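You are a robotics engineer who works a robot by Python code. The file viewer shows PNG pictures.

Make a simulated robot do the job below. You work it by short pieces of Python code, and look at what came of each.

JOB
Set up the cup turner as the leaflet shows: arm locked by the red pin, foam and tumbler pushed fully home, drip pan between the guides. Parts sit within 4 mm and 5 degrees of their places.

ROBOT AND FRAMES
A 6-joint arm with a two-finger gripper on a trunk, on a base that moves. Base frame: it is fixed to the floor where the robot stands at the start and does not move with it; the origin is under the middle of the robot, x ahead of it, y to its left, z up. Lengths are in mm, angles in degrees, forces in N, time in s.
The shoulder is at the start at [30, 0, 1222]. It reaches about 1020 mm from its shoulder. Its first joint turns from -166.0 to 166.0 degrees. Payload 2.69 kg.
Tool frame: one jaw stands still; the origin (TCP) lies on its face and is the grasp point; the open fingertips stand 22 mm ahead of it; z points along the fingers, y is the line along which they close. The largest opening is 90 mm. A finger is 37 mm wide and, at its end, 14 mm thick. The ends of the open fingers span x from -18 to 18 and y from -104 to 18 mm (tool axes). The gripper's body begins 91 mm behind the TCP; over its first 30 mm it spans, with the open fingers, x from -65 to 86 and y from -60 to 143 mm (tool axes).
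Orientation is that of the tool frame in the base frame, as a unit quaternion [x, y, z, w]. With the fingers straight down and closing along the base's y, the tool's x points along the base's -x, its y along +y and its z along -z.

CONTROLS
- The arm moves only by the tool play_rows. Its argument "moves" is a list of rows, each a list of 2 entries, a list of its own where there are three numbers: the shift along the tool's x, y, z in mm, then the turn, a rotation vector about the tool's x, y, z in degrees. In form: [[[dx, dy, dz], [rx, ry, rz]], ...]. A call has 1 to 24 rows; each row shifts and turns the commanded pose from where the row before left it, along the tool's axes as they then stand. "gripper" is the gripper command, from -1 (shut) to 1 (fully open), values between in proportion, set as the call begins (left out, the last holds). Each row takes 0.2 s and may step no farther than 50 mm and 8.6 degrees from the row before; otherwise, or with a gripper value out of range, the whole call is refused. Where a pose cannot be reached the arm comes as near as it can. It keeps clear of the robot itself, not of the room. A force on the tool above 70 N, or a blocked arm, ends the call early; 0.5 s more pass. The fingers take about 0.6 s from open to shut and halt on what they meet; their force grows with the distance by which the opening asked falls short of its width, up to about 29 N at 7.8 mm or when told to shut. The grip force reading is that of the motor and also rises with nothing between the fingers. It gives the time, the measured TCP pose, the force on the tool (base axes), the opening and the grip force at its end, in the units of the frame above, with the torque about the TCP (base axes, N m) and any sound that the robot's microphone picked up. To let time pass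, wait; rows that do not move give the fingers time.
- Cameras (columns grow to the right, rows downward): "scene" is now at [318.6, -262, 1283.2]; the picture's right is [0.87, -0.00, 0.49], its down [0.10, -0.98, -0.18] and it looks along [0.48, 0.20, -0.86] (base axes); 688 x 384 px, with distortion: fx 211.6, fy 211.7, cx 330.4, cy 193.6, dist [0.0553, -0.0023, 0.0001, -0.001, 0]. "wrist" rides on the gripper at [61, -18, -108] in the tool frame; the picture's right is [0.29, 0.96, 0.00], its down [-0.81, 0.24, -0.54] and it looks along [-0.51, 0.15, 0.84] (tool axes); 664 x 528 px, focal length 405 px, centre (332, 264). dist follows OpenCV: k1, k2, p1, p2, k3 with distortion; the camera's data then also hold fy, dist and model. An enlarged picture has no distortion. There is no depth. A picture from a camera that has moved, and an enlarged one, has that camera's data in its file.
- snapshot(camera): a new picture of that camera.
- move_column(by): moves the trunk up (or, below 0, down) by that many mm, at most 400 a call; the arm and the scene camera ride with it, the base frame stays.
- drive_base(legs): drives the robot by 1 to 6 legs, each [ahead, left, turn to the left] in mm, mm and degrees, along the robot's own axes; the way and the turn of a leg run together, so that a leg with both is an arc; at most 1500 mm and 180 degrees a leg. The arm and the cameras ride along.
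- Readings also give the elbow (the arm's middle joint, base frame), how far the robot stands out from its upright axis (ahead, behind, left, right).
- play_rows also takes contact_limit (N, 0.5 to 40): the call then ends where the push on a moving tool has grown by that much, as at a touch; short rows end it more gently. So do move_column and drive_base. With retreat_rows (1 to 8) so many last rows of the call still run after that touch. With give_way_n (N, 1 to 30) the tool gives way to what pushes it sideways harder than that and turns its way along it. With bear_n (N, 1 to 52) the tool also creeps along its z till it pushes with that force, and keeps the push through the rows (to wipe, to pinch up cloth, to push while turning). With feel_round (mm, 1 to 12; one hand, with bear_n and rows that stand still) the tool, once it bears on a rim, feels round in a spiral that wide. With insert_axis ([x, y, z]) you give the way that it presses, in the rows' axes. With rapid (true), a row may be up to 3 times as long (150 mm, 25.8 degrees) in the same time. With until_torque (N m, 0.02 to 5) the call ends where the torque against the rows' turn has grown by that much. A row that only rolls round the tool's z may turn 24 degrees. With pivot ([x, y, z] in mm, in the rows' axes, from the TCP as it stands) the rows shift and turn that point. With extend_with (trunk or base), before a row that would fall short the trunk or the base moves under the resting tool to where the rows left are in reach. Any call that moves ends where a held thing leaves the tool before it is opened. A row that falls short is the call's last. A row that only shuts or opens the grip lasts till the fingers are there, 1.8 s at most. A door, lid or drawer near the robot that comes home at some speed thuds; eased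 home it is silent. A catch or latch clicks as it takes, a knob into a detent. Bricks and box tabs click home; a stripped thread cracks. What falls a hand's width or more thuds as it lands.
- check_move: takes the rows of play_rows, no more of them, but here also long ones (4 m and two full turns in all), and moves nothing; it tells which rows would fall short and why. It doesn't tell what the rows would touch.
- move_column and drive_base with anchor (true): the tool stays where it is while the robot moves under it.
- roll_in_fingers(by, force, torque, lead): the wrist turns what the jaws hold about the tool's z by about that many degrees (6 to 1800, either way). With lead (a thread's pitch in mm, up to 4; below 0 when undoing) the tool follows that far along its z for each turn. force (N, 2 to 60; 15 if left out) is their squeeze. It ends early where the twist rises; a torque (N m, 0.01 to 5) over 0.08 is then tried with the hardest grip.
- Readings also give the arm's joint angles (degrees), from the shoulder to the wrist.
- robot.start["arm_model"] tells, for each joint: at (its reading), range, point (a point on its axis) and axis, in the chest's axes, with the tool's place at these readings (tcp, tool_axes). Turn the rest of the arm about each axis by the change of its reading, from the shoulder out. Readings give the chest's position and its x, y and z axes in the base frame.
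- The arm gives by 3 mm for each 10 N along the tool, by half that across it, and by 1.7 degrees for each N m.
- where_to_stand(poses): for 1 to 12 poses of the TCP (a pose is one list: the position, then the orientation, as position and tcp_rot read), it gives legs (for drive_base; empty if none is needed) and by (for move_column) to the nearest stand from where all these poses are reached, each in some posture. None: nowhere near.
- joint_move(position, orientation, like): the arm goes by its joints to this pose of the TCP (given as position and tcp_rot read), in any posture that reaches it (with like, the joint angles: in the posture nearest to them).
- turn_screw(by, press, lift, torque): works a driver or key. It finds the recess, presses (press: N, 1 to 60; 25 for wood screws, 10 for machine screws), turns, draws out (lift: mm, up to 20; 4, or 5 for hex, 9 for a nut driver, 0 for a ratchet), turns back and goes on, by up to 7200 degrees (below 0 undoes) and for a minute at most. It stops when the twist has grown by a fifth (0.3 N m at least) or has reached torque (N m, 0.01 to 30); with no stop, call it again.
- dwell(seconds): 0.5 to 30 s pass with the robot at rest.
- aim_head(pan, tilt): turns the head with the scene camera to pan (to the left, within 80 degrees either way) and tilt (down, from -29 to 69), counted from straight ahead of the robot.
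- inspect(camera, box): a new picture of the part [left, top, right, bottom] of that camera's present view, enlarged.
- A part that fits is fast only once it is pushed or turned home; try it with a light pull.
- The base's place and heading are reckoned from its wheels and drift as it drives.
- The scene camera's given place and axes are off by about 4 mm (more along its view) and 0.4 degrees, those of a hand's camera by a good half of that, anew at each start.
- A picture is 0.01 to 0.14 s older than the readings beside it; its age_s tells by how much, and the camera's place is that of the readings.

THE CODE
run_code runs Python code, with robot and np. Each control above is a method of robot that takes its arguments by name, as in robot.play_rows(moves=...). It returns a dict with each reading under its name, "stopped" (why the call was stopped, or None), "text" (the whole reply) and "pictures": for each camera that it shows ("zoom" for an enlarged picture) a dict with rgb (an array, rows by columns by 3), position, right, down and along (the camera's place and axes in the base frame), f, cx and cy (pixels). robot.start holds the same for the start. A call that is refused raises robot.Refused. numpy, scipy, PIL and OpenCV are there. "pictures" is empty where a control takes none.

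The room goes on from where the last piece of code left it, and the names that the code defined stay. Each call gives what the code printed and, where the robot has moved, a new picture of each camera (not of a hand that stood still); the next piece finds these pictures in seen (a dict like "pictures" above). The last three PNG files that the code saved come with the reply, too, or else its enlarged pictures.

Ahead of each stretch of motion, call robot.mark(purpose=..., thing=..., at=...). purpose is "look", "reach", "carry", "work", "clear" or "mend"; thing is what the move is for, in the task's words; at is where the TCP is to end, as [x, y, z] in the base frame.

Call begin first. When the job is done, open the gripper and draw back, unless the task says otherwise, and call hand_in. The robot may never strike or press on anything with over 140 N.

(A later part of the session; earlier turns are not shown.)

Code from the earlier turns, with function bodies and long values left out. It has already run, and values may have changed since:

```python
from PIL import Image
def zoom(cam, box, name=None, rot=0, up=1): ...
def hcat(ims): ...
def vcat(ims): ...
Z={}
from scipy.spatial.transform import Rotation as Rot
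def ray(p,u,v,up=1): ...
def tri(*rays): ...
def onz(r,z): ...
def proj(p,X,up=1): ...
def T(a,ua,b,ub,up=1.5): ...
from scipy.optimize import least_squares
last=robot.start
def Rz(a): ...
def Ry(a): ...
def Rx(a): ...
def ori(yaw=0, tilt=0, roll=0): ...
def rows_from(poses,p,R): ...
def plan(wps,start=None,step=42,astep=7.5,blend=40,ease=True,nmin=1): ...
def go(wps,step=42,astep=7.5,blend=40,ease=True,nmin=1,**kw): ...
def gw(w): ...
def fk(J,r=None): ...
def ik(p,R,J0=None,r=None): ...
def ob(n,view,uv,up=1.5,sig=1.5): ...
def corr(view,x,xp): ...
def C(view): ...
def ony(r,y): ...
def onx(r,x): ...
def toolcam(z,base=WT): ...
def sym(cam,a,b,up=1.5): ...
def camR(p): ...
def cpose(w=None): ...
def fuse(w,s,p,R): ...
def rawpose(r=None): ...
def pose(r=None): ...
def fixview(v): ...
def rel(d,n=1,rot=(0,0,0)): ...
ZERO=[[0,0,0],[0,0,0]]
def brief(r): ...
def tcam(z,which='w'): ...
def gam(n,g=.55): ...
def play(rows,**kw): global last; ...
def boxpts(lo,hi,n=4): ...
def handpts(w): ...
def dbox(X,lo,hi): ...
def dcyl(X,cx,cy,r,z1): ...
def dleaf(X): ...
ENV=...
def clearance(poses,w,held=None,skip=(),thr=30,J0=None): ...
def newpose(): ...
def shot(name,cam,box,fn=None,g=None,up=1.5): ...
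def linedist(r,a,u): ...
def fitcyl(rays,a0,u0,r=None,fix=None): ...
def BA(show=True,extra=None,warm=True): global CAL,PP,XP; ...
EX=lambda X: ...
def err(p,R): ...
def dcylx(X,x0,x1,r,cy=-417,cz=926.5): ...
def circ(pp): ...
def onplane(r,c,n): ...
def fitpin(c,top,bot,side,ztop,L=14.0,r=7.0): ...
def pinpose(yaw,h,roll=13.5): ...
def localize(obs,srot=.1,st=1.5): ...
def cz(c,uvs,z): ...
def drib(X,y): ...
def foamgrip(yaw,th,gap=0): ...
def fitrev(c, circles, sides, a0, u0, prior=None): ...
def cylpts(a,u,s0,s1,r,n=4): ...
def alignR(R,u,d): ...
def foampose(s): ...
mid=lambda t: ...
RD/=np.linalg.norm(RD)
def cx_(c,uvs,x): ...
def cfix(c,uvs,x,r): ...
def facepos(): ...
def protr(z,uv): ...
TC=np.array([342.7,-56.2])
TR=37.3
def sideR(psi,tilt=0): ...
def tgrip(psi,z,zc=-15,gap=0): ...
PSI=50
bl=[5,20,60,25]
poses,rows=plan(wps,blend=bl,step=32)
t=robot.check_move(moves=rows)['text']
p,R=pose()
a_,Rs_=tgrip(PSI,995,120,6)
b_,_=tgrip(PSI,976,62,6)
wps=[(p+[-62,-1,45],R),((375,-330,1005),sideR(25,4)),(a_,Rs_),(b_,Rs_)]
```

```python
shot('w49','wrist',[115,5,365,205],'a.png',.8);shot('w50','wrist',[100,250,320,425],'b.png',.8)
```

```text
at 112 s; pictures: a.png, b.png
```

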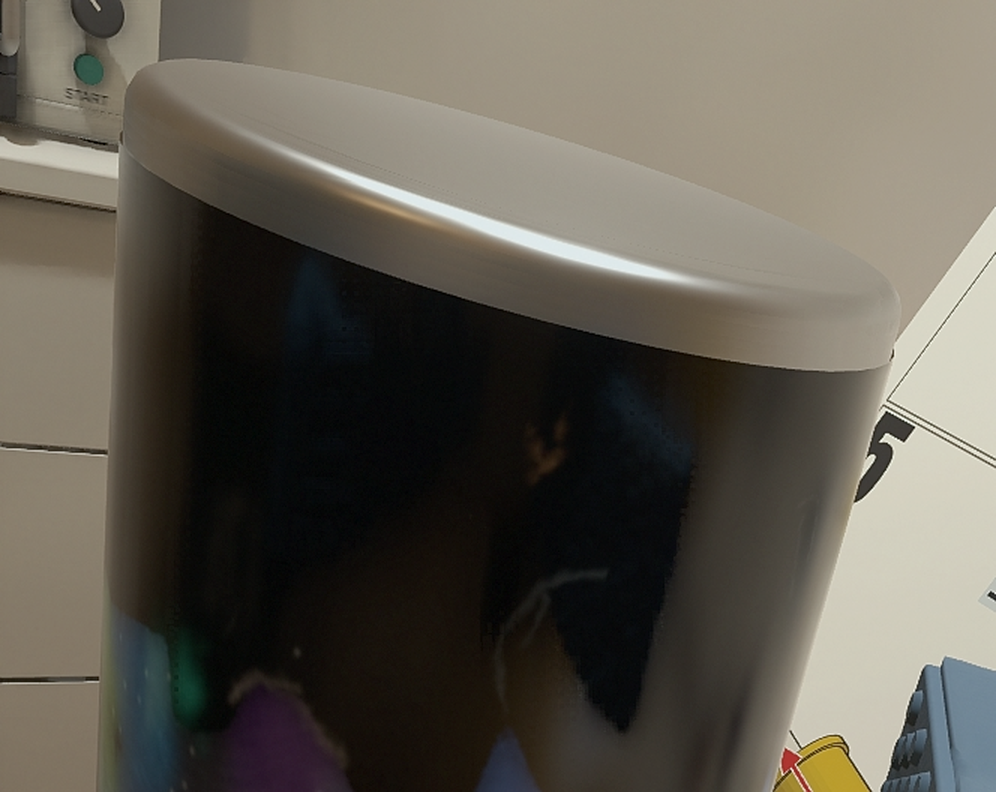

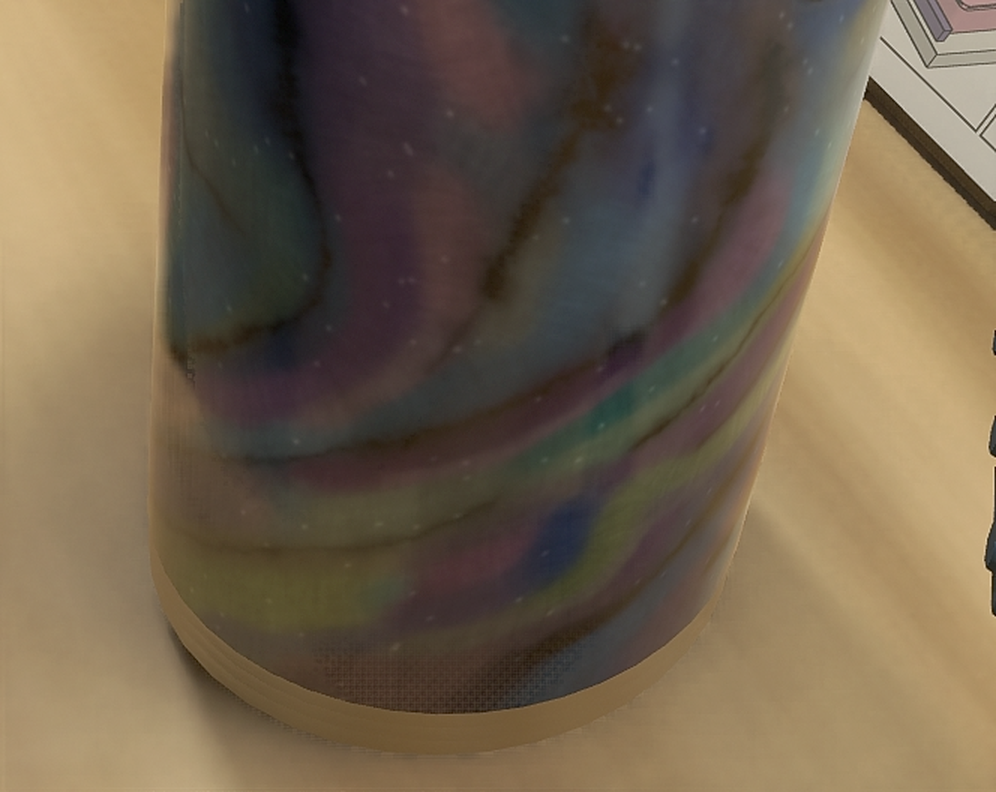

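```python
ca,cb=C('w49'),C('w50')
sides=[ray(ca,*uv,1.5) for uv in[(119,150),(98,740),(892,365),(777,770)]]+[ray(cb,*uv,1.5) for uv in[(166,5),(149,500),(880,30),(760,465)]]
def f(x):
    c=x[:2];r=x[2]
    return [linedist(q,np.r_[c,900],np.array([0,0,1.]))-r for q in sides]+[np.linalg.norm(onz(ray(ca,*uv,1.5),x[3])[:2]-c)-r for uv in[(170,187),(330,258),(520,319),(700,357),(830,371)]]+[np.linalg.norm(onz(ray(cb,*uv,1.5),x[4])[:2]-c)-r for uv in[(185,605),(300,688),(450,714),(600,683),(690,625)]]+[np.linalg.norm(onz(ray(cb,*uv,1.5),838.7)[:2]-c)-r+.5 for uv in[(185,645),(270,715),(430,755),(580,728)]]
s=least_squares(f,[*TC,37.3,1004,847]);print(s.x,s.fun.round(1))
print(proj(C('W27'),PP['tabNL']),proj(C('S27'),PP['blue']))
TX=s.x
```

```text
[ 344.6   -53.17   37.49 1010.62  846.97] [ 0.  -0.1  0.1 -0.  -0.  -0.2  0.   0.3  0.2  0.3  0.6 -0.6 -0.7  0.
  0.  -0.1 -0.1  0.3 -0.  -0.1 -0.   0.2]
[[ 15.88 239.86]] [[347.96 360.71]]
at 112 s; pictures: none, as the robot has not moved
```

```python
TC=TX[:2];TR=37.4
a_,_=tgrip(PSI,962,30,5.5);b_,_=tgrip(PSI,957,3,4.5)
clearance(plan([(a_,Rs_),(b_,Rs_)],step=5)[0],90,thr=20)
go([(a_,Rs_),(b_,Rs_)],step=12,blend=10,contact_limit=3);err(b_,Rs_)
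newpose();shot('W28','wrist',None);shot('w51','wrist',[0,0,420,500],'a.png',.7)
```

```text
[((4.5, 15), ('fix', 'tumbler')), ((6.0, 7), ('scam', 'posts')), ((6.7, 15), ('mov', 'tumbler'))]
Jmin [ 54.03  65.89   0.   125.83  66.33  85.31 -15.81   0.  ] 
Jmax [ 64.01  69.42   0.   126.8   76.52  86.1  -10.33   0.  ] 
Jend [ 54.03  69.42   0.   126.8   76.52  86.1  -15.81   0.  ]
t 114.8 stop None | p [375.4 -82.2 955.1] z [0.643, 0.766, -0.006] y [0.766, -0.643, 0.0] | F [-0.3, 0.0, -0.2] M [-0.01, 0.02, 0.01] w 90.0 g 0.1 | J [54.1, 69.5, 0.0, 127.3, 76.5, 85.7, -16.4] chestz 1222.5 {}
at [375.36 -81.14 955.58] err [ 0.6   1.26 -1.42] rot [-0.22  0.18  0.04]
at 115 s; pictures: scene, wrist, a.png
```

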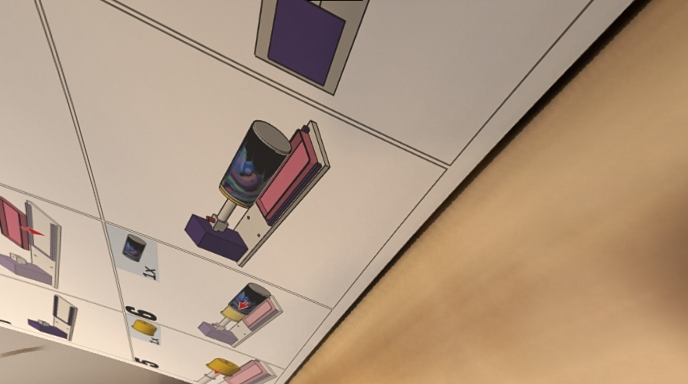

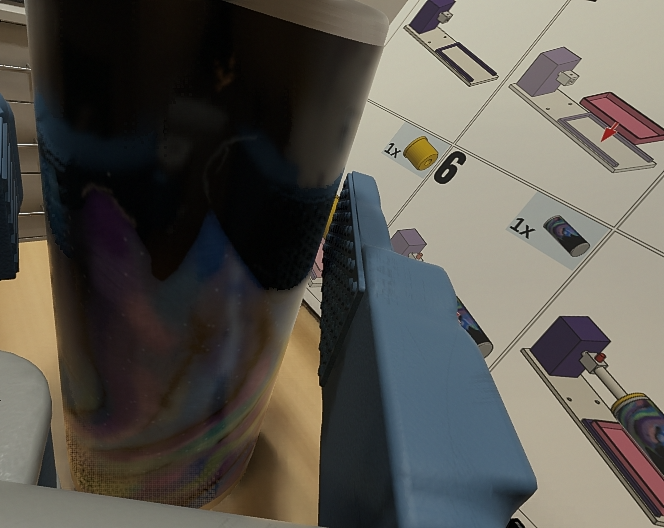

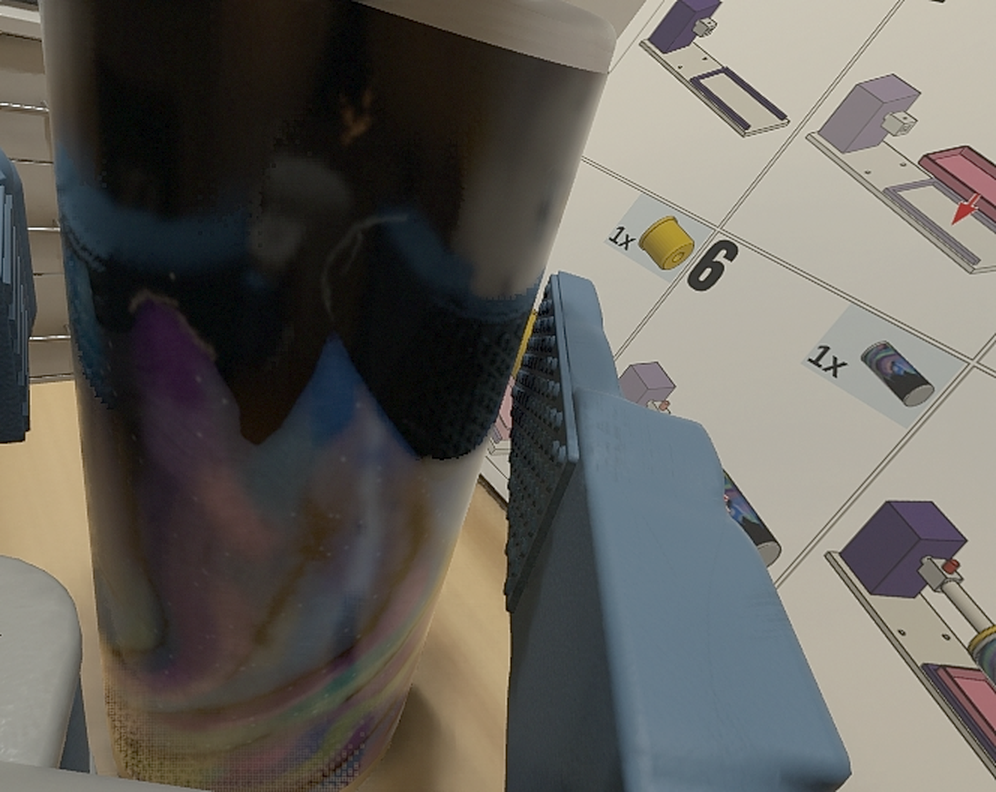

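```python
c=tcam(Z['w51']);up_=pose()[1].inv().apply([0,0,1])
a,u,r,e=fitcyl([ray(c,*uv,1.5) for uv in[(43,40),(77,400),(100,640),(606,80),(545,265),(478,475),(415,675)]],(0,-41,3),up_,r=37.5,fix=lambda a,u:(u-up_)*300);print(a,u,e)
dy=a[1]+38.3;dz=a[2]+14.5;print(dy,dz)
if abs(dy)<6 and 10<dz<24:
    play([[[0,dy/2,dz*.2],[0,0,0]]]*2+[[[0,0,dz*.15],[0,0,0]]]*4,contact_limit=2)
    newpose();shot('W29','wrist',None);shot('w52','wrist',[0,0,420,500],'a.png',.7)
```

```text
[ -0.01 -41.31   1.32] [ 1. -0. -0.] 0.3962734833294732
-3.0061104892866126 15.823540498288505
t 116.4 stop None | p [383.4 -67.8 956.3] z [0.642, 0.767, -0.001] y [0.767, -0.642, -0.001] | F [1.3, 0.5, 0.4] M [-0.04, 0.03, 0.03] w 90.0 g 0.0 | J [51.4, 69.4, 0.0, 128.3, 79.1, 86.3, -17.5] chestz 1222.5 {}
at 116 s; pictures: scene, wrist, a.png
```

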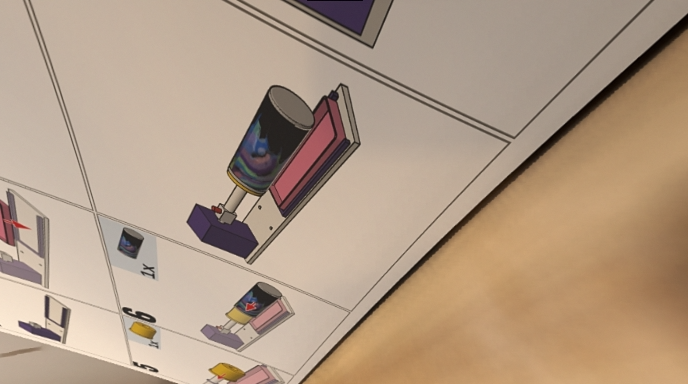

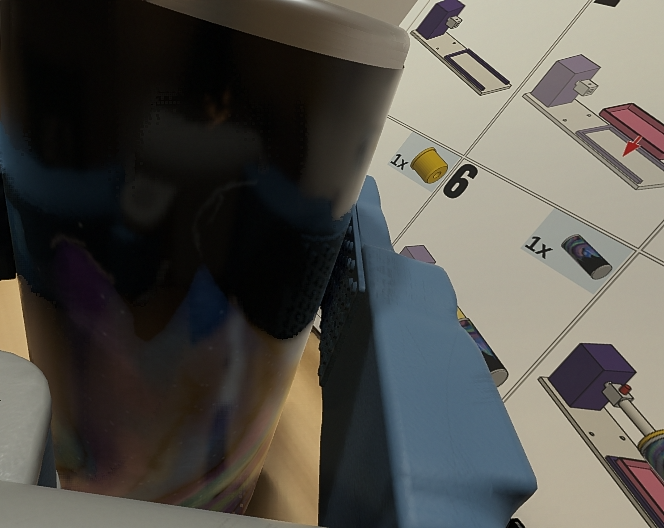

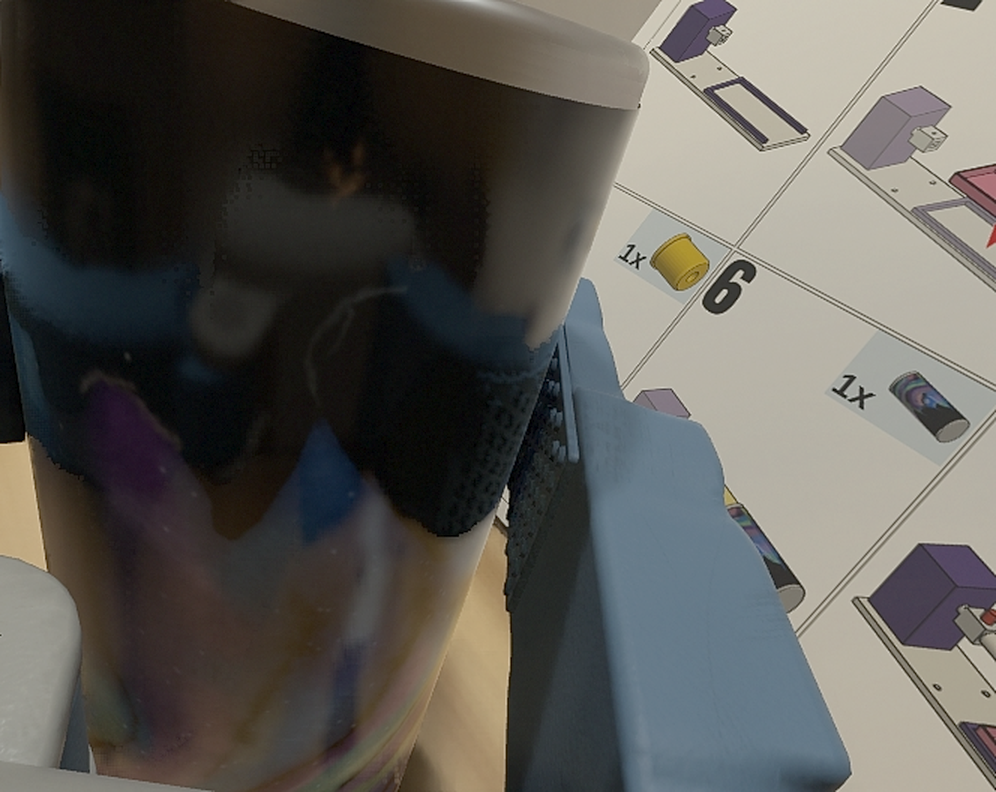

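```python
up_=pose()[1].inv().apply([0,0,1]);ZG=pose()[0][2]
print(fitcyl([ray(tcam(Z['w52']),*uv,1.5) for uv in[(3,280),(26,445),(46,565),(637,112),(575,280),(497,505),(415,745)]],(0,-38,-14),up_,r=37.5),up_.round(4).tolist(),ZG)
play([ZERO,ZERO],gripper=-1)
Z['wt0'],_=zoom('wrist',[0,0,420,500],'a.png',up=1.5);gam('a.png',.7)
if last['gripper_width']>76:
    robot.mark(purpose='carry',thing='tumbler',at=[345,-380,910])
    p,R=pose();go([(p+[0,0,28],R)],step=11)
    Z['wt1'],_=zoom('wrist',[0,0,420,500],'b.png',up=1.5);gam('b.png',.7)
```

```text
(array([ -0.  , -38.52, -15.08]), array([ 1.  , -0.01,  0.  ]), 37.5, np.float64(0.24925313817134764)) [1.0, 0.0001, -0.0029] 956.517272215414
t 117.8 stop None | p [382.9 -68.2 956.1] z [0.641, 0.767, -0.002] y [0.767, -0.641, 0.007] | F [0.0, -0.9, 1.2] M [-0.06, -0.1, 0.03] w 86.2 g 28.9 | J [51.5, 69.5, 0.0, 128.2, 79.0, 86.4, -17.9] chestz 1222.5 {'mean force': [-0.02, 0.02, 0.34]}
t 119.1 stop None | p [383.7 -68.7 984.1] z [0.641, 0.767, -0.001] y [0.767, -0.641, 0.004] | F [0.1, -0.3, -2.2] M [-0.03, -0.11, 0.01] w 86.2 g 29.4 | J [51.5, 65.2, 0.0, 130.9, 78.9, 86.7, -16.2] chestz 1222.4 {}
at 119 s; pictures: scene, wrist, a.png, b.png
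```

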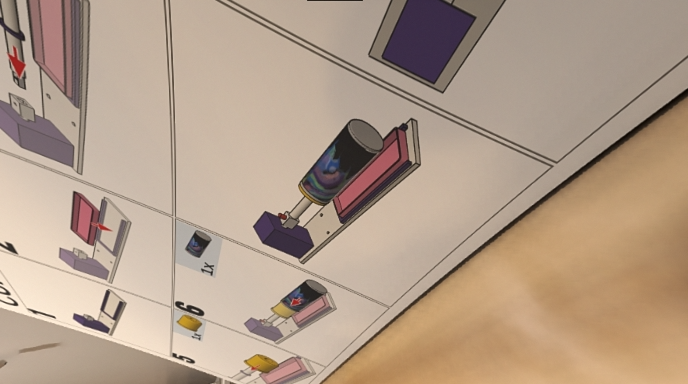

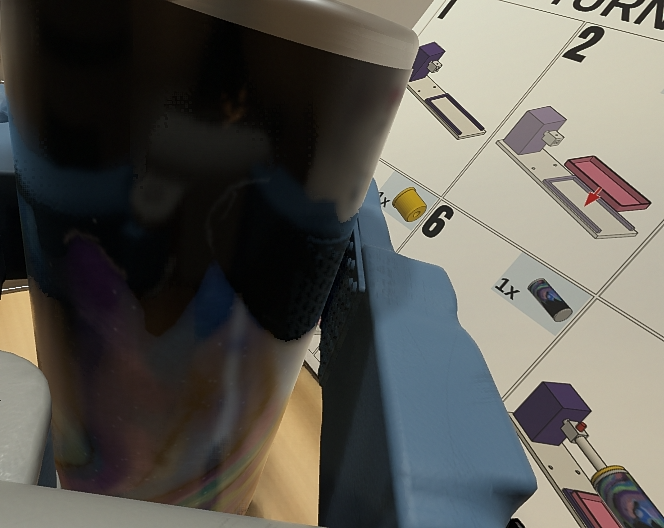

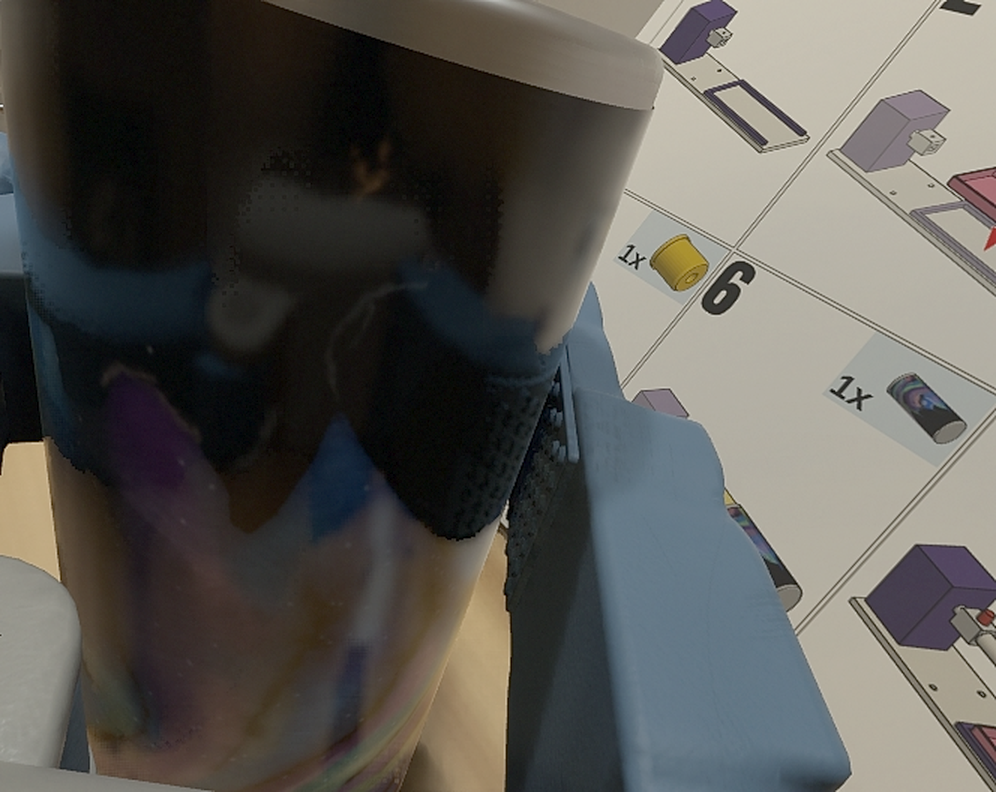

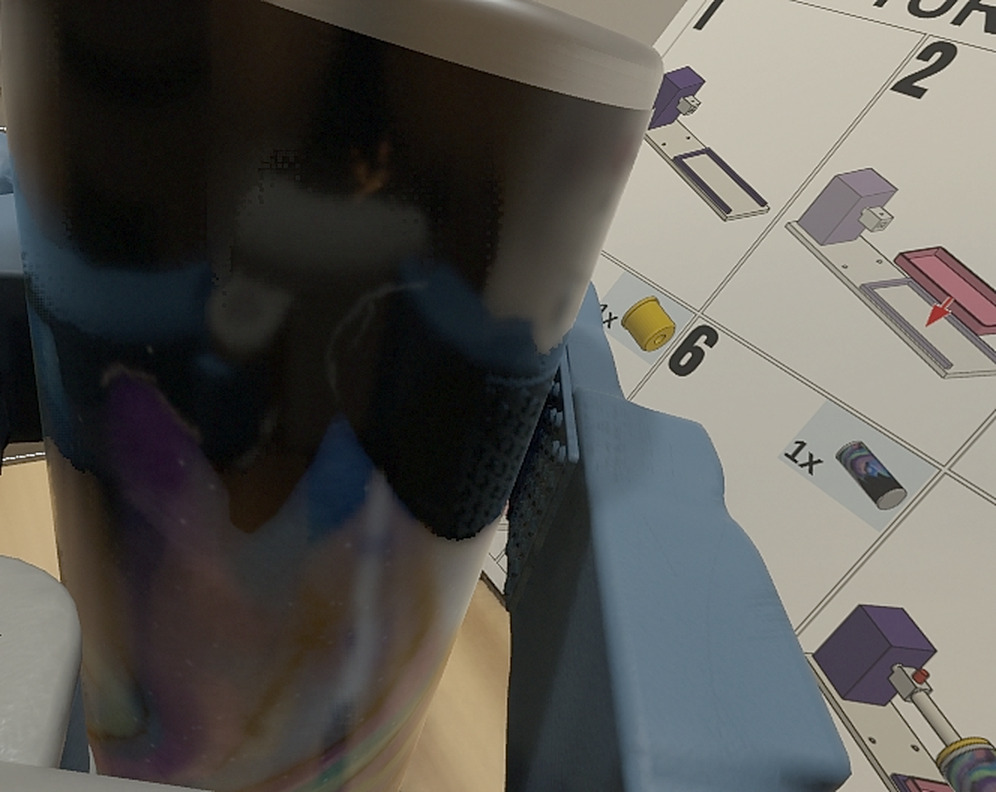

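```python
ta,tu,_,e=fitcyl([ray(tcam(Z['wt1']),*uv,1.5) for uv in[(5,125),(46,462),(60,575),(97,770),(651,112),(590,280),(503,510),(470,600),(405,778)]],(0,-37,-14),up_,r=37.5);print(ta,tu.round(4).tolist(),e)
tu=np.array([1,0.001,0.]);tu/=np.linalg.norm(tu)
TUM=cylpts(ta,tu,-117.5,62,37.5,7)
Rt=alignR(ori(0),-tu,RD);FT=np.array([481,-417,923.3])
def tumpose(s): return FT+s*RD-Rt.apply(ta-117.5*tu),Rt
p,R=pose();rv=(Rt*R.inv()).as_rotvec();print(np.degrees(rv),np.degrees(np.linalg.norm(rv)))
mid=lambda t:Rot.from_rotvec(rv*t)*R
wps=[((378,-95,1045),mid(.04)),((345,-250,1040),mid(.5)),((332,-375,985),mid(.93)),tumpose(-30),tumpose(-16)]
bl=[25,80,30,8]
Js=clearance(plan(wps,blend=bl,step=10,astep=2)[0],86,TUM,thr=35,skip=('tumbler',))
poses,rows=plan(wps,blend=bl,step=40,astep=8.2);print(len(rows),robot.check_move(moves=rows[:24])['text'])
print(Js[::8].round(0))
```

```text
[  0.   -36.89 -13.97] [0.9997, -0.001, -0.0229] 0.6902428231684752
[-98.05 -45.58  96.82] 145.14315641546028
[((16.5, 82), ('held', 'foam')), ((17.5, 81), ('held', 'pan')), ((18.9, 81), ('fix', 'pan')), ((25.4, 76), ('held', 'rod')), ((31.6, 0), ('held', 'table')), ((33.0, 81), ('mov', 'pan')), ((34.0, 20), ('held', 'posts'))]
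Jmin [ 50.44  38.06   0.   103.86   1.53  20.66 -53.03   0.  ] 
Jmax [ 55.8   64.61   0.   131.49  78.53  86.71  -9.04   0.  ] 
Jend [ 50.44  45.52   0.   112.68   1.53  21.33 -51.92   0.  ]
22 every row is in reach
[[ 52.  65.   0. 131.  79.  87. -16.   0.]
 [ 55.  53.   0. 130.  70.  86.  -9.   0.]
 [ 56.  50.   0. 122.  58.  84.  -9.   0.]
 [ 56.  48.   0. 115.  48.  83. -11.   0.]
 [ 55.  46.   0. 109.  38.  81. -15.   0.]
 [ 55.  44.   0. 106.  29.  78. -21.   0.]
 [ 54.  42.   0. 104.  22.  72. -28.   0.]
 [ 53.  41.   0. 105.  15.  63. -35.   0.]
 [ 52.  39.   0. 107.   9.  51. -42.   0.]
 [ 52.  38.   0. 111.   4.  38. -49.   0.]
 [ 51.  45.   0. 114.   2.  21. -53.   0.]]
at 119 s; pictures: scene, wrist
```

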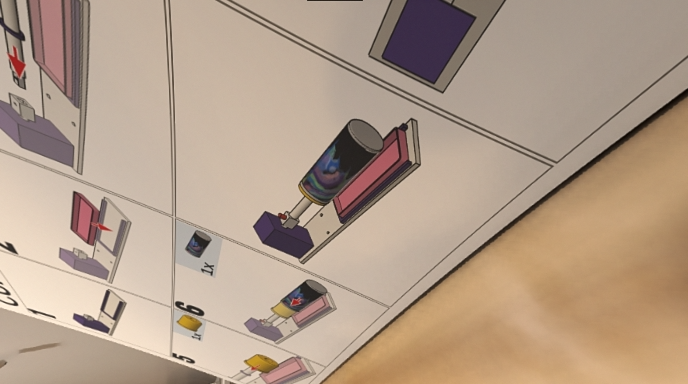

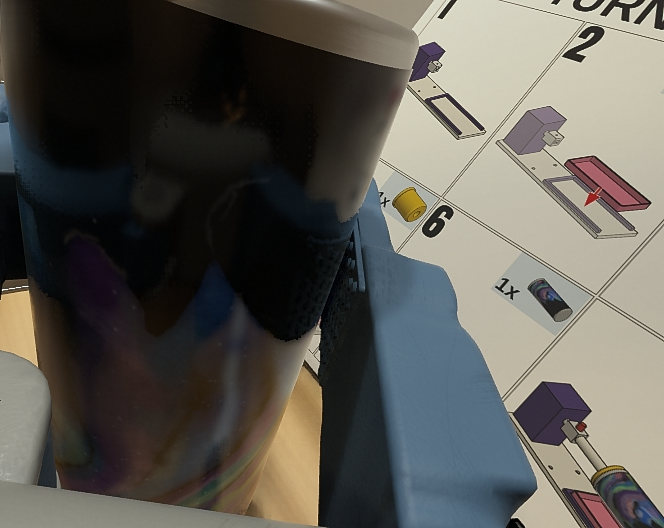

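```python
robot.mark(purpose='carry',thing='tumbler',at=wps[-1][0].round(1).tolist())
play(rows);err(*wps[-1])
newpose();shot('W30','wrist',None);shot('S30','scene',None);shot('w53','wrist',[0,0,420,500],'a.png',.7)
```

```text
t 123.9 stop None | p [ 347.2 -381.8  905.8] z [0.006, 0.008, -1.0] y [0.004, 1.0, 0.008] | F [-0.3, -0.1, -1.2] M [0.09, 0.06, 0.01] w 86.2 g 28.1 | J [50.7, 45.3, 0.0, 112.7, 1.8, 21.8, -52.2] chestz 1222.5 {}
at [ 347.58 -382.33  905.85] err [-0.06 -2.22 -1.88] rot [ 0.42  0.27 -0.23]
at 124 s; pictures: scene, wrist, a.png
```

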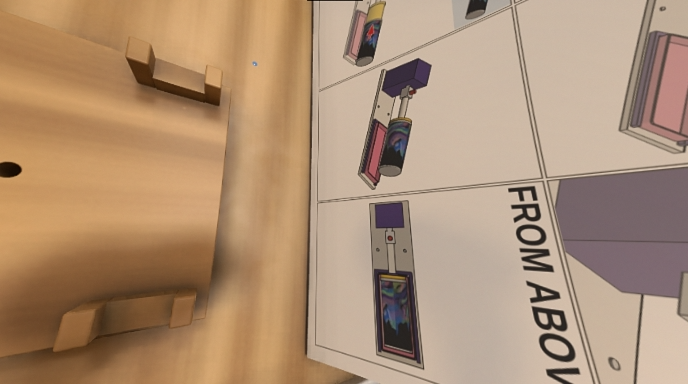

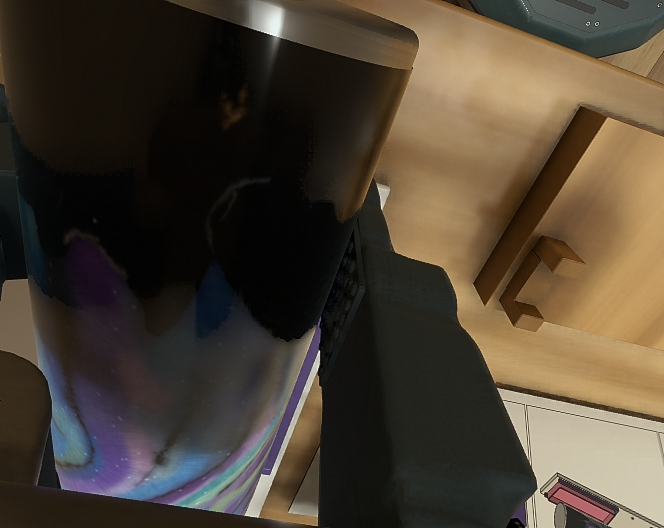

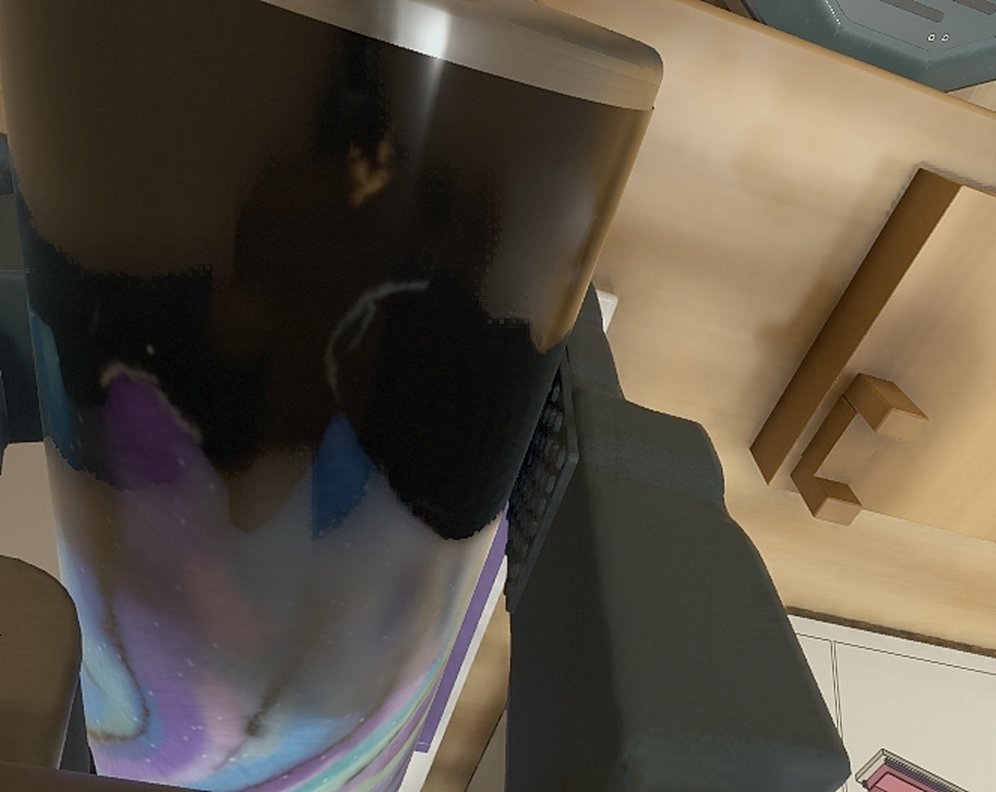

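```python
p,R=localize([('plate_nl','w53',(617,296),1.5,1.5),('board1','w53',(961,185),1.5,1.5),('guide_fl','w53',(428,752),1.5,1.5),('blue','S30',(254.5,64),1,.7),('leafBR','S30',(307,358),1,1)])
shot('w54','wrist',[230,380,340,520],'a.png',.8);shot('w55','wrist',[0,270,140,500],'b.png',.8);shot('w56','wrist',[320,30,450,200],'c.png',.8)
from PIL import ImageDraw
def sil(c,a,u,r,ss):
    o=c['position'];w=o-a;w-=u*(w@u);D=np.linalg.norm(w);e1=w/D;e2=np.cross(u,e1);cs=r/D
    return [np.array([a+s*u+r*(cs*e1+sg*np.sqrt(1-cs*cs)*e2) for s in ss]) for sg in(1,-1)]
for v,fn in(('w54','a.png'),('w55','b.png'),('w56','c.png')):
    c=tcam(Z[v]);im=Image.open(fn);d=ImageDraw.Draw(im)
    for L in sil(c,ta,tu,37.5,np.arange(-117,60,6)):
        for x,y in proj(c,L,1.5): d.ellipse([x-1.5,y-1.5,x+1.5,y+1.5],fill=(255,0,0))
    im.save(fn)
print('mouth',p+R.apply(ta-117.5*tu),R.apply(-tu).round(4).tolist())
```

```text
loc [ 0.53  0.38  0.22  0.03 -0.03 -0.03] res [-0.2  1.7 -0.5 -0.3 -0.9  0.1 -1.2 -0.6 -1.3 -0.8]
mouth [ 465.44 -419.45  920.68] [1.0, -0.0045, 0.0077]
at 124 s; pictures: a.png, b.png, c.png
```

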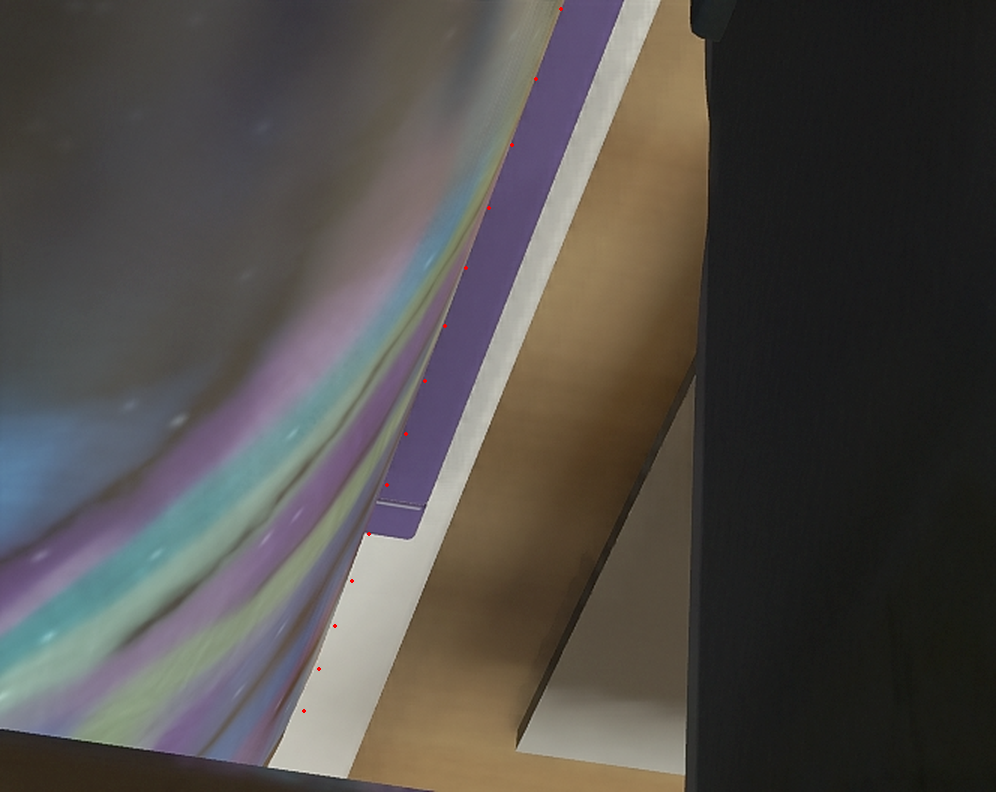

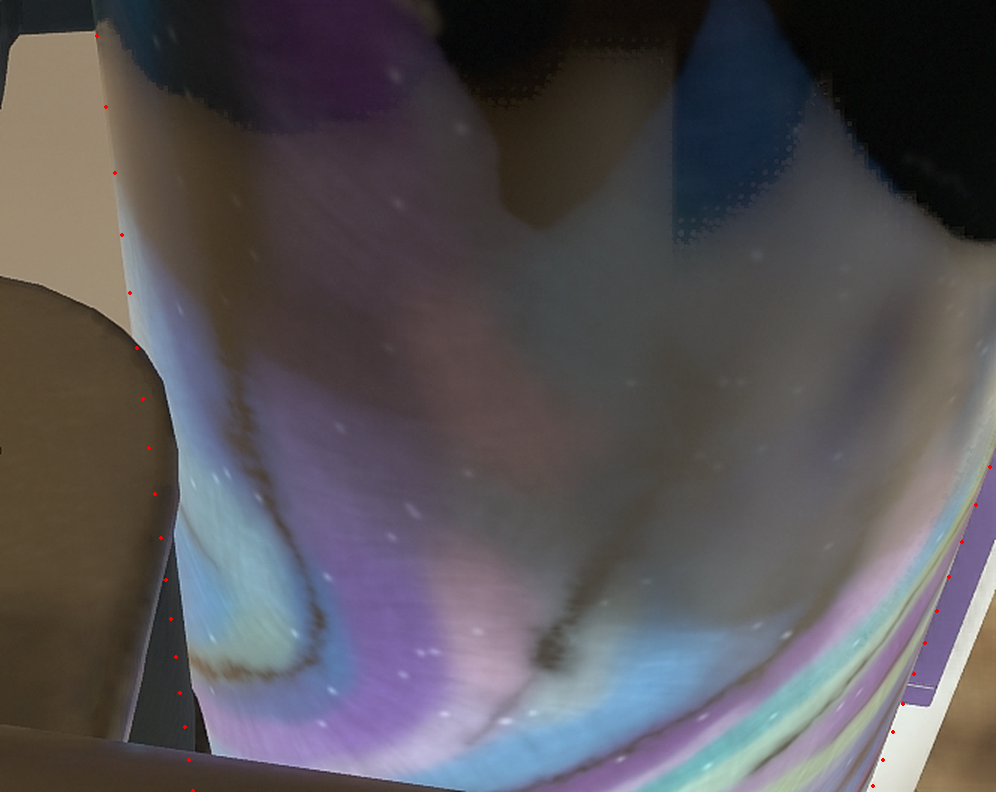

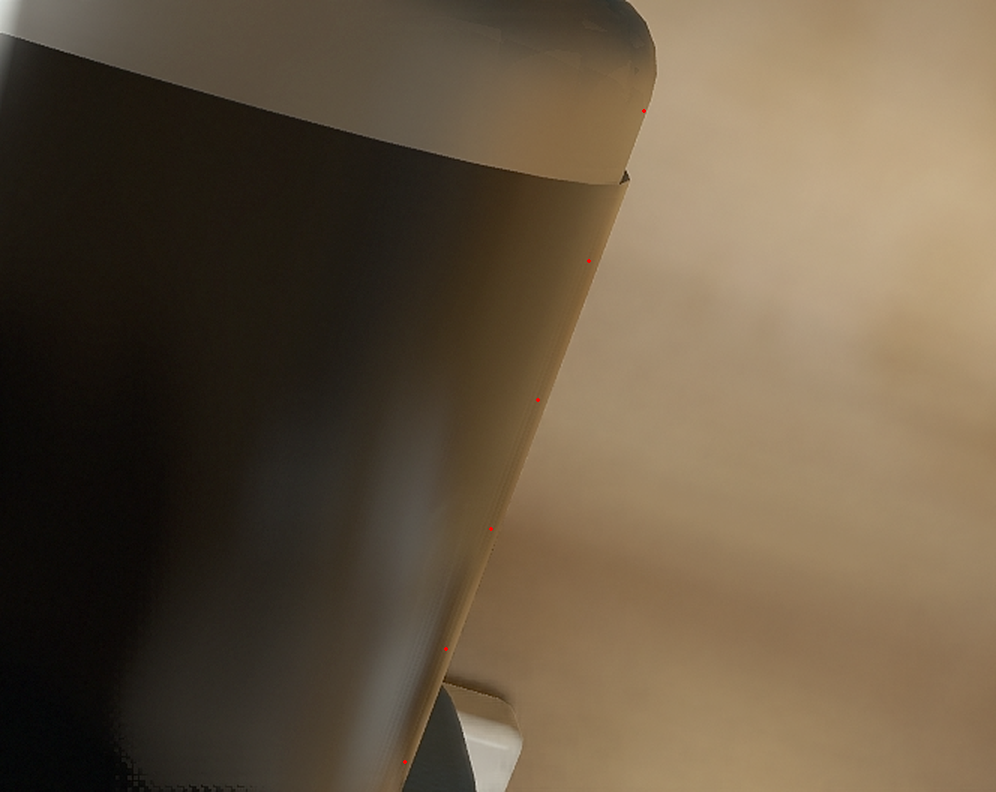

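```python
rays=[ray(tcam(Z['w54']),*uv,1.5) for uv in[(564,3),(487,208),(364,535),(270,766)]]+[ray(tcam(Z['w55']),*uv,1.5) for uv in[(97,36),(133,325),(176,540),(191,680)]]+[ray(tcam(Z['w56']),*uv,1.5) for uv in[(628,186),(444,682)]]+[ray(tcam(Z['w53']),5,125,1.5)]
ta,tu,_,e=fitcyl(rays,(0,-37,-14),np.array([1,0,0.]),r=37.5);print(ta,tu.round(4).tolist(),e)
print('mouth',p+R.apply(ta-117.5*tu),R.apply(-tu).round(4).tolist())
OFF=p-pose()[0]
```

```text
[  0.   -36.71 -14.08] [0.9998, 0.0041, -0.0207] 0.46942673717584427
mouth [ 465.43 -419.62  918.36] [0.9999, -0.0075, -0.013]
at 124 s; pictures: none, as the robot has not moved
```

```python
FT=np.array([481,-417,923.0]);RD=np.array([1,0,0.014]);RD/=np.linalg.norm(RD)
Rt=alignR(pose()[1],-tu,RD)
def mouth():
    q,Q=pose();return q+OFF+Q.apply(ta-117.5*tu),Q.apply(-tu).round(4).tolist()
t,_=tumpose(-5)
robot.mark(purpose='work',thing='tumbler',at=(tumpose(67)[0]-OFF).round(1).tolist())
go([(t-OFF,Rt)],step=5);m,u=mouth();print(m,u)
d=FT-m;d[0]=0;d=np.where(np.abs(d)>.8,d*.7,0)
play(rel(d+[2,0,0],1)+rel(14*RD,7)+rel(15*RD,4),contact_limit=6);print(mouth())
```

```text
t 125.1 stop None | p [ 355.5 -378.6  910.1] z [0.038, 0.0, -0.999] y [-0.006, 1.0, -0.0] | F [0.0, 0.6, -2.9] M [0.1, 0.03, -0.02] w 86.2 g 28.7 | J [50.0, 44.9, 0.0, 113.1, 4.7, 20.6, -54.8] chestz 1222.5 {}
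[ 474.34 -415.56  925.38] [0.9999, 0.0021, 0.016]
t 128.0 stop None | p [ 387.3 -379.6  909.2] z [0.034, 0.002, -0.999] y [-0.004, 1.0, 0.002] | F [-0.6, -0.9, -2.8] M [0.14, 0.12, -0.01] w 86.2 g 28.9 | J [47.5, 46.5, 0.0, 109.1, 3.9, 23.1, -51.3] chestz 1222.5 {}
(array([ 505.23, -415.86,  924.61]), [0.9999, 0.0015, 0.0134])
at 128 s; pictures: scene, wrist
```

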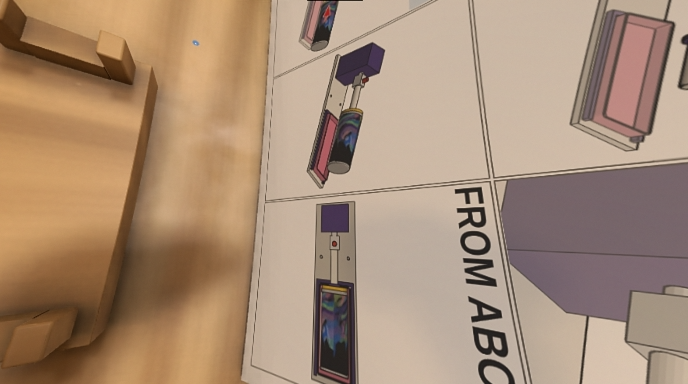

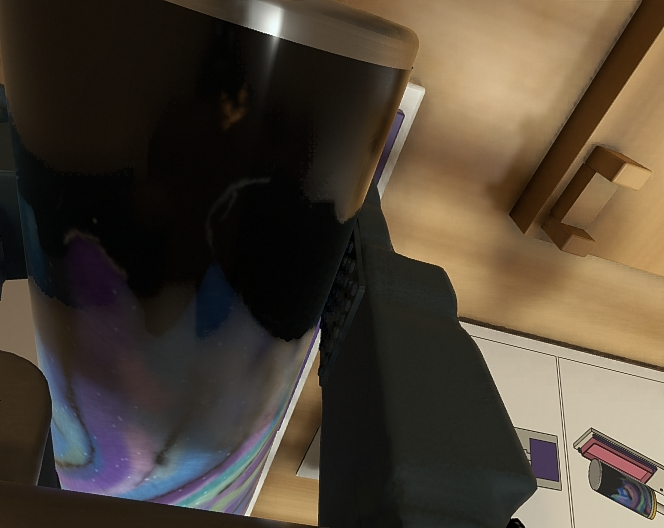

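```python
play(rel((10,-0.8,-0.3),2)+rel(20*RD,5)+rel(21*RD,12),contact_limit=17);print(mouth())
newpose();shot('W31','wrist',None);shot('S31','scene',None);shot('w57','wrist',[0,0,420,500],'a.png',.7)
```

```text
t 132.0 stop None | p [ 430.8 -378.5  907.4] z [0.034, 0.006, -0.999] y [0.004, 1.0, 0.006] | F [-16.3, 1.5, -2.5] M [0.08, -0.05, -0.25] w 85.6 g 27.8 | J [43.9, 49.0, 0.0, 102.7, 3.3, 27.0, -46.6] chestz 1221.8 {'heard': 'snap'}
(array([ 548.98, -415.82,  922.75]), [0.9999, -0.0076, 0.0132])
at 132 s; pictures: scene, wrist, a.png
```

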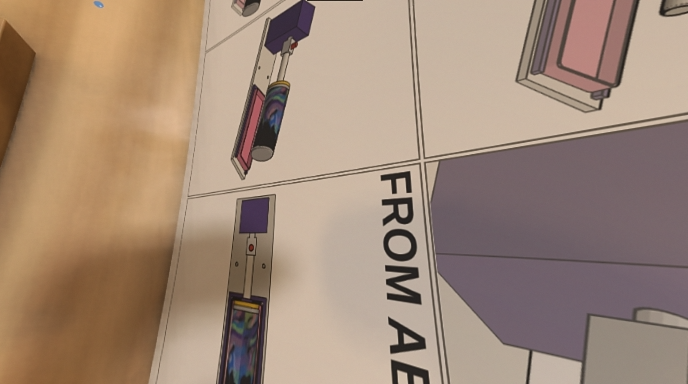

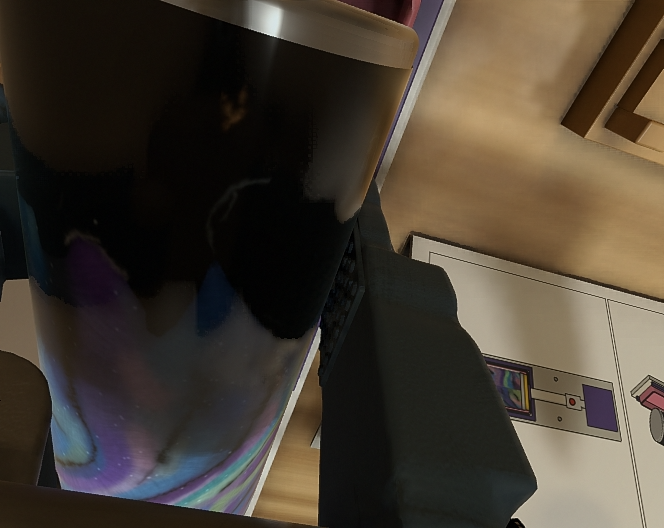

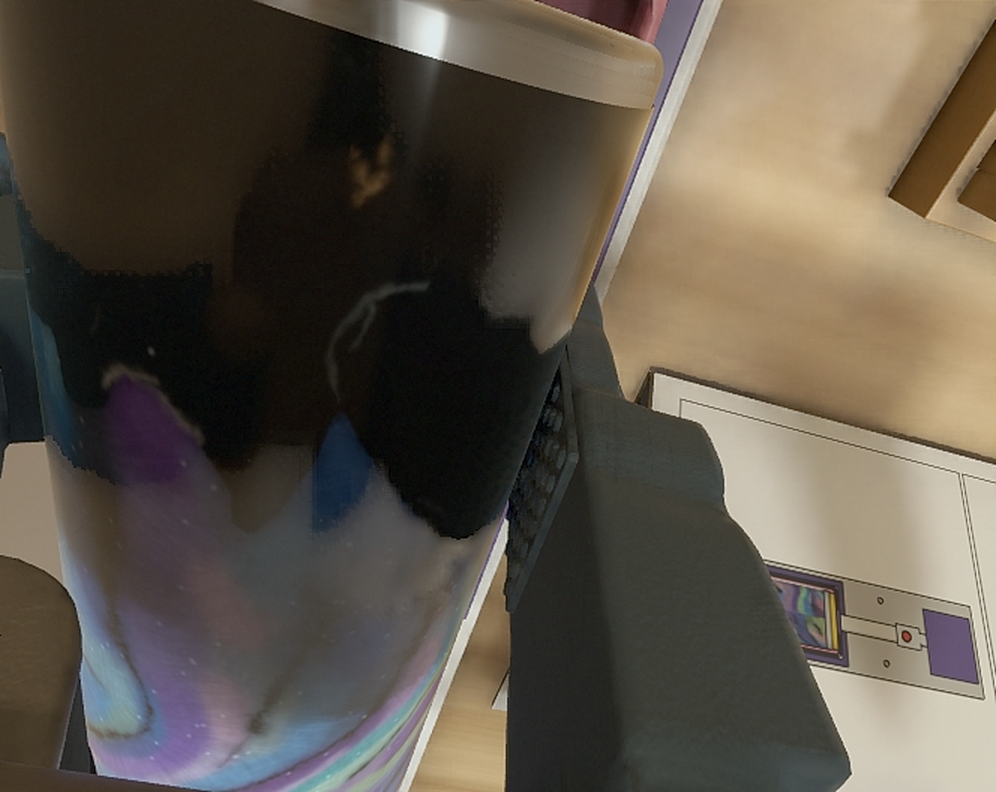

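```python
play(rel(-7*RD,4)+[ZERO,ZERO]);print(mouth())
Fx=last['mean force'][0]
if Fx<1.8:
    play(rel(-min(2.5,(3-Fx)*.42)*RD,2)+[ZERO,ZERO]);print(mouth())
```

```text
t 133.3 stop None | p [ 431.3 -379.5  907. ] z [0.03, 0.002, -1.0] y [-0.002, 1.0, 0.002] | F [-1.4, -0.4, -2.3] M [0.12, 0.12, -0.1] w 85.6 g 28.4 | J [44.1, 48.8, 0.0, 103.0, 3.1, 26.8, -46.9] chestz 1220.9 {'mean force': [-2.41, 0.24, -3.08]}
(array([ 549.02, -415.88,  922.56]), [0.9999, -0.0013, 0.0114])
t 134.2 stop None | p [ 429.  -380.1  908.2] z [0.03, 0.002, -1.0] y [-0.002, 1.0, 0.002] | F [3.9, -1.1, -3.9] M [0.13, 0.32, -0.06] w 85.6 g 28.0 | J [44.2, 48.6, 0.0, 103.2, 2.8, 26.8, -46.9] chestz 1221.9 {'mean force': [3.61, -0.63, -3.19]}
(array([ 547.86, -416.23,  923.62]), [1.0, -0.0002, 0.0087])
at 134 s; pictures: scene, wrist
```

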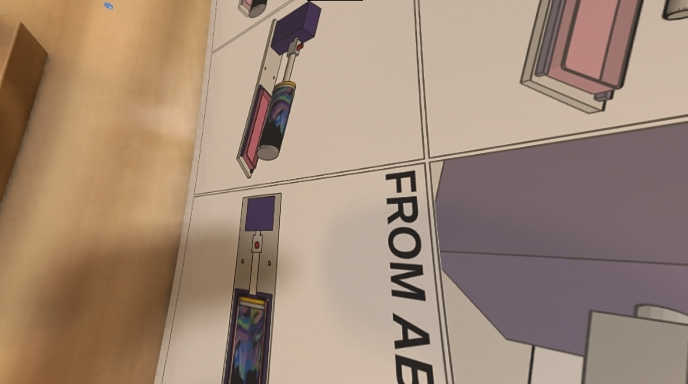

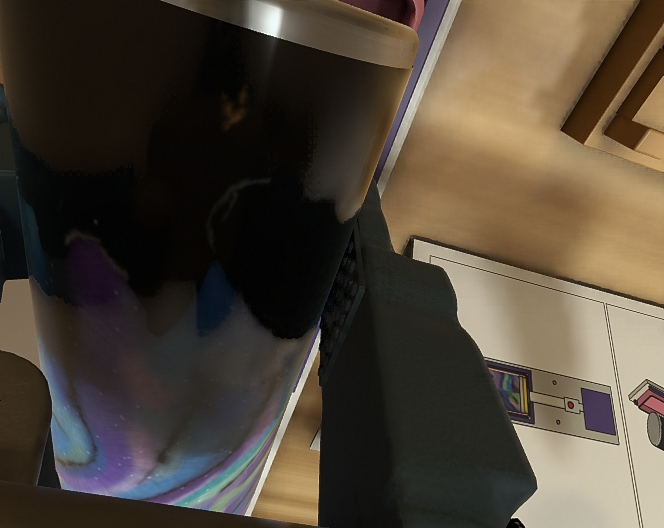

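```python
play(rel((2,0.3,-2.5),2))
robot.mark(purpose='clear',thing='tumbler',at=[400,-378,1110])
play(rel((0,1.3,0),1)+rel((0,1.5,8),2),gripper=1)
p,R=pose()
wps=[(p+[-2,2,65],R),((400,-378,1110),ori(0))]
clearance(plan(wps,step=8)[0],90,thr=25,skip=('tumbler',))
go(wps,step=28,blend=20)
newpose();shot('W32','wrist',None);shot('S32','scene',None)
```

```text
t 134.9 stop None | p [ 429.2 -378.9  906.4] z [0.034, 0.0, -0.999] y [-0.002, 1.0, -0.0] | F [1.4, -1.0, -2.4] M [0.12, 0.03, -0.13] w 85.6 g 28.1 | J [44.2, 48.8, 0.0, 103.3, 3.4, 26.3, -47.3] chestz 1221.7 {}
t 135.9 stop None | p [ 431.3 -377.6  913.2] z [0.034, 0.0, -0.999] y [-0.002, 1.0, -0.0] | F [0.2, 0.4, 0.1] M [0.01, -0.01, 0.01] w 90.0 g 0.2 | J [43.9, 48.0, 0.0, 103.5, 3.3, 27.0, -47.0] chestz 1221.7 {}
[]
Jmin [ 43.88  27.11   0.   102.96   0.05  27.55 -46.76   0.  ] 
Jmax [ 45.69  48.12   0.   105.06   3.09  48.75 -45.66   0.  ] 
Jend [ 45.69  27.11   0.   104.08   0.05  48.75 -45.72   0.  ]
t 138.2 stop None | p [ 399.8 -376.9 1111.3] z [0.004, 0.0, -1.0] y [-0.002, 1.0, -0.0] | F [0.2, 0.0, -0.1] M [0.04, -0.01, -0.01] w 90.0 g 0.0 | J [45.6, 26.4, 0.0, 104.9, 0.2, 48.3, -45.9] chestz 1221.5 {}
at 138 s; pictures: scene, wrist
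```

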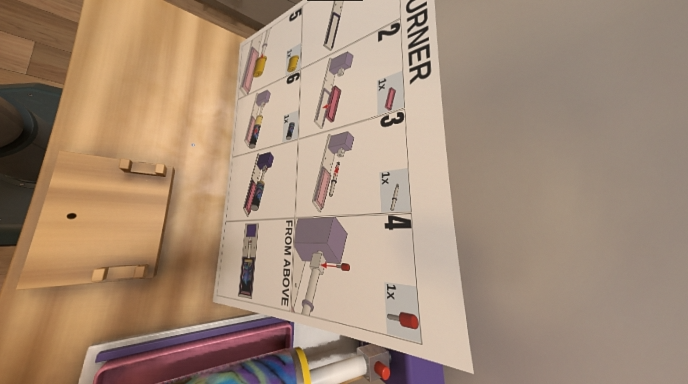

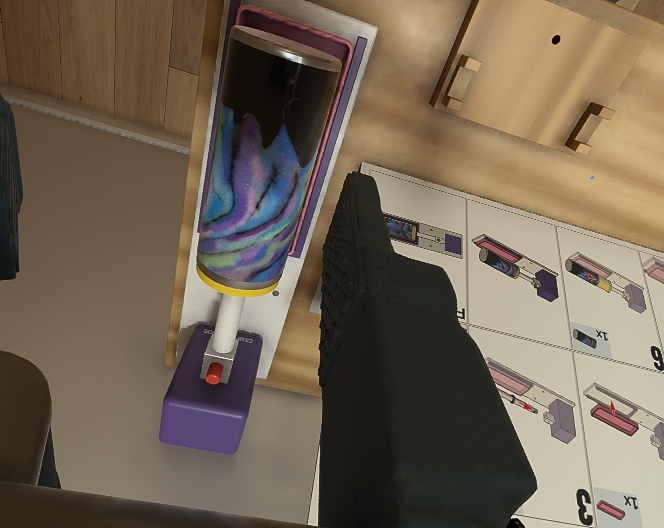

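```python
shot('w58','wrist',[160,240,320,400],'a.png',.8);shot('w59','wrist',[200,0,390,150],'b.png',.7);shot('s17','scene',[275,315,400,384],'c.png',.8)
```

```text
at 138 s; pictures: a.png, b.png, c.png
```

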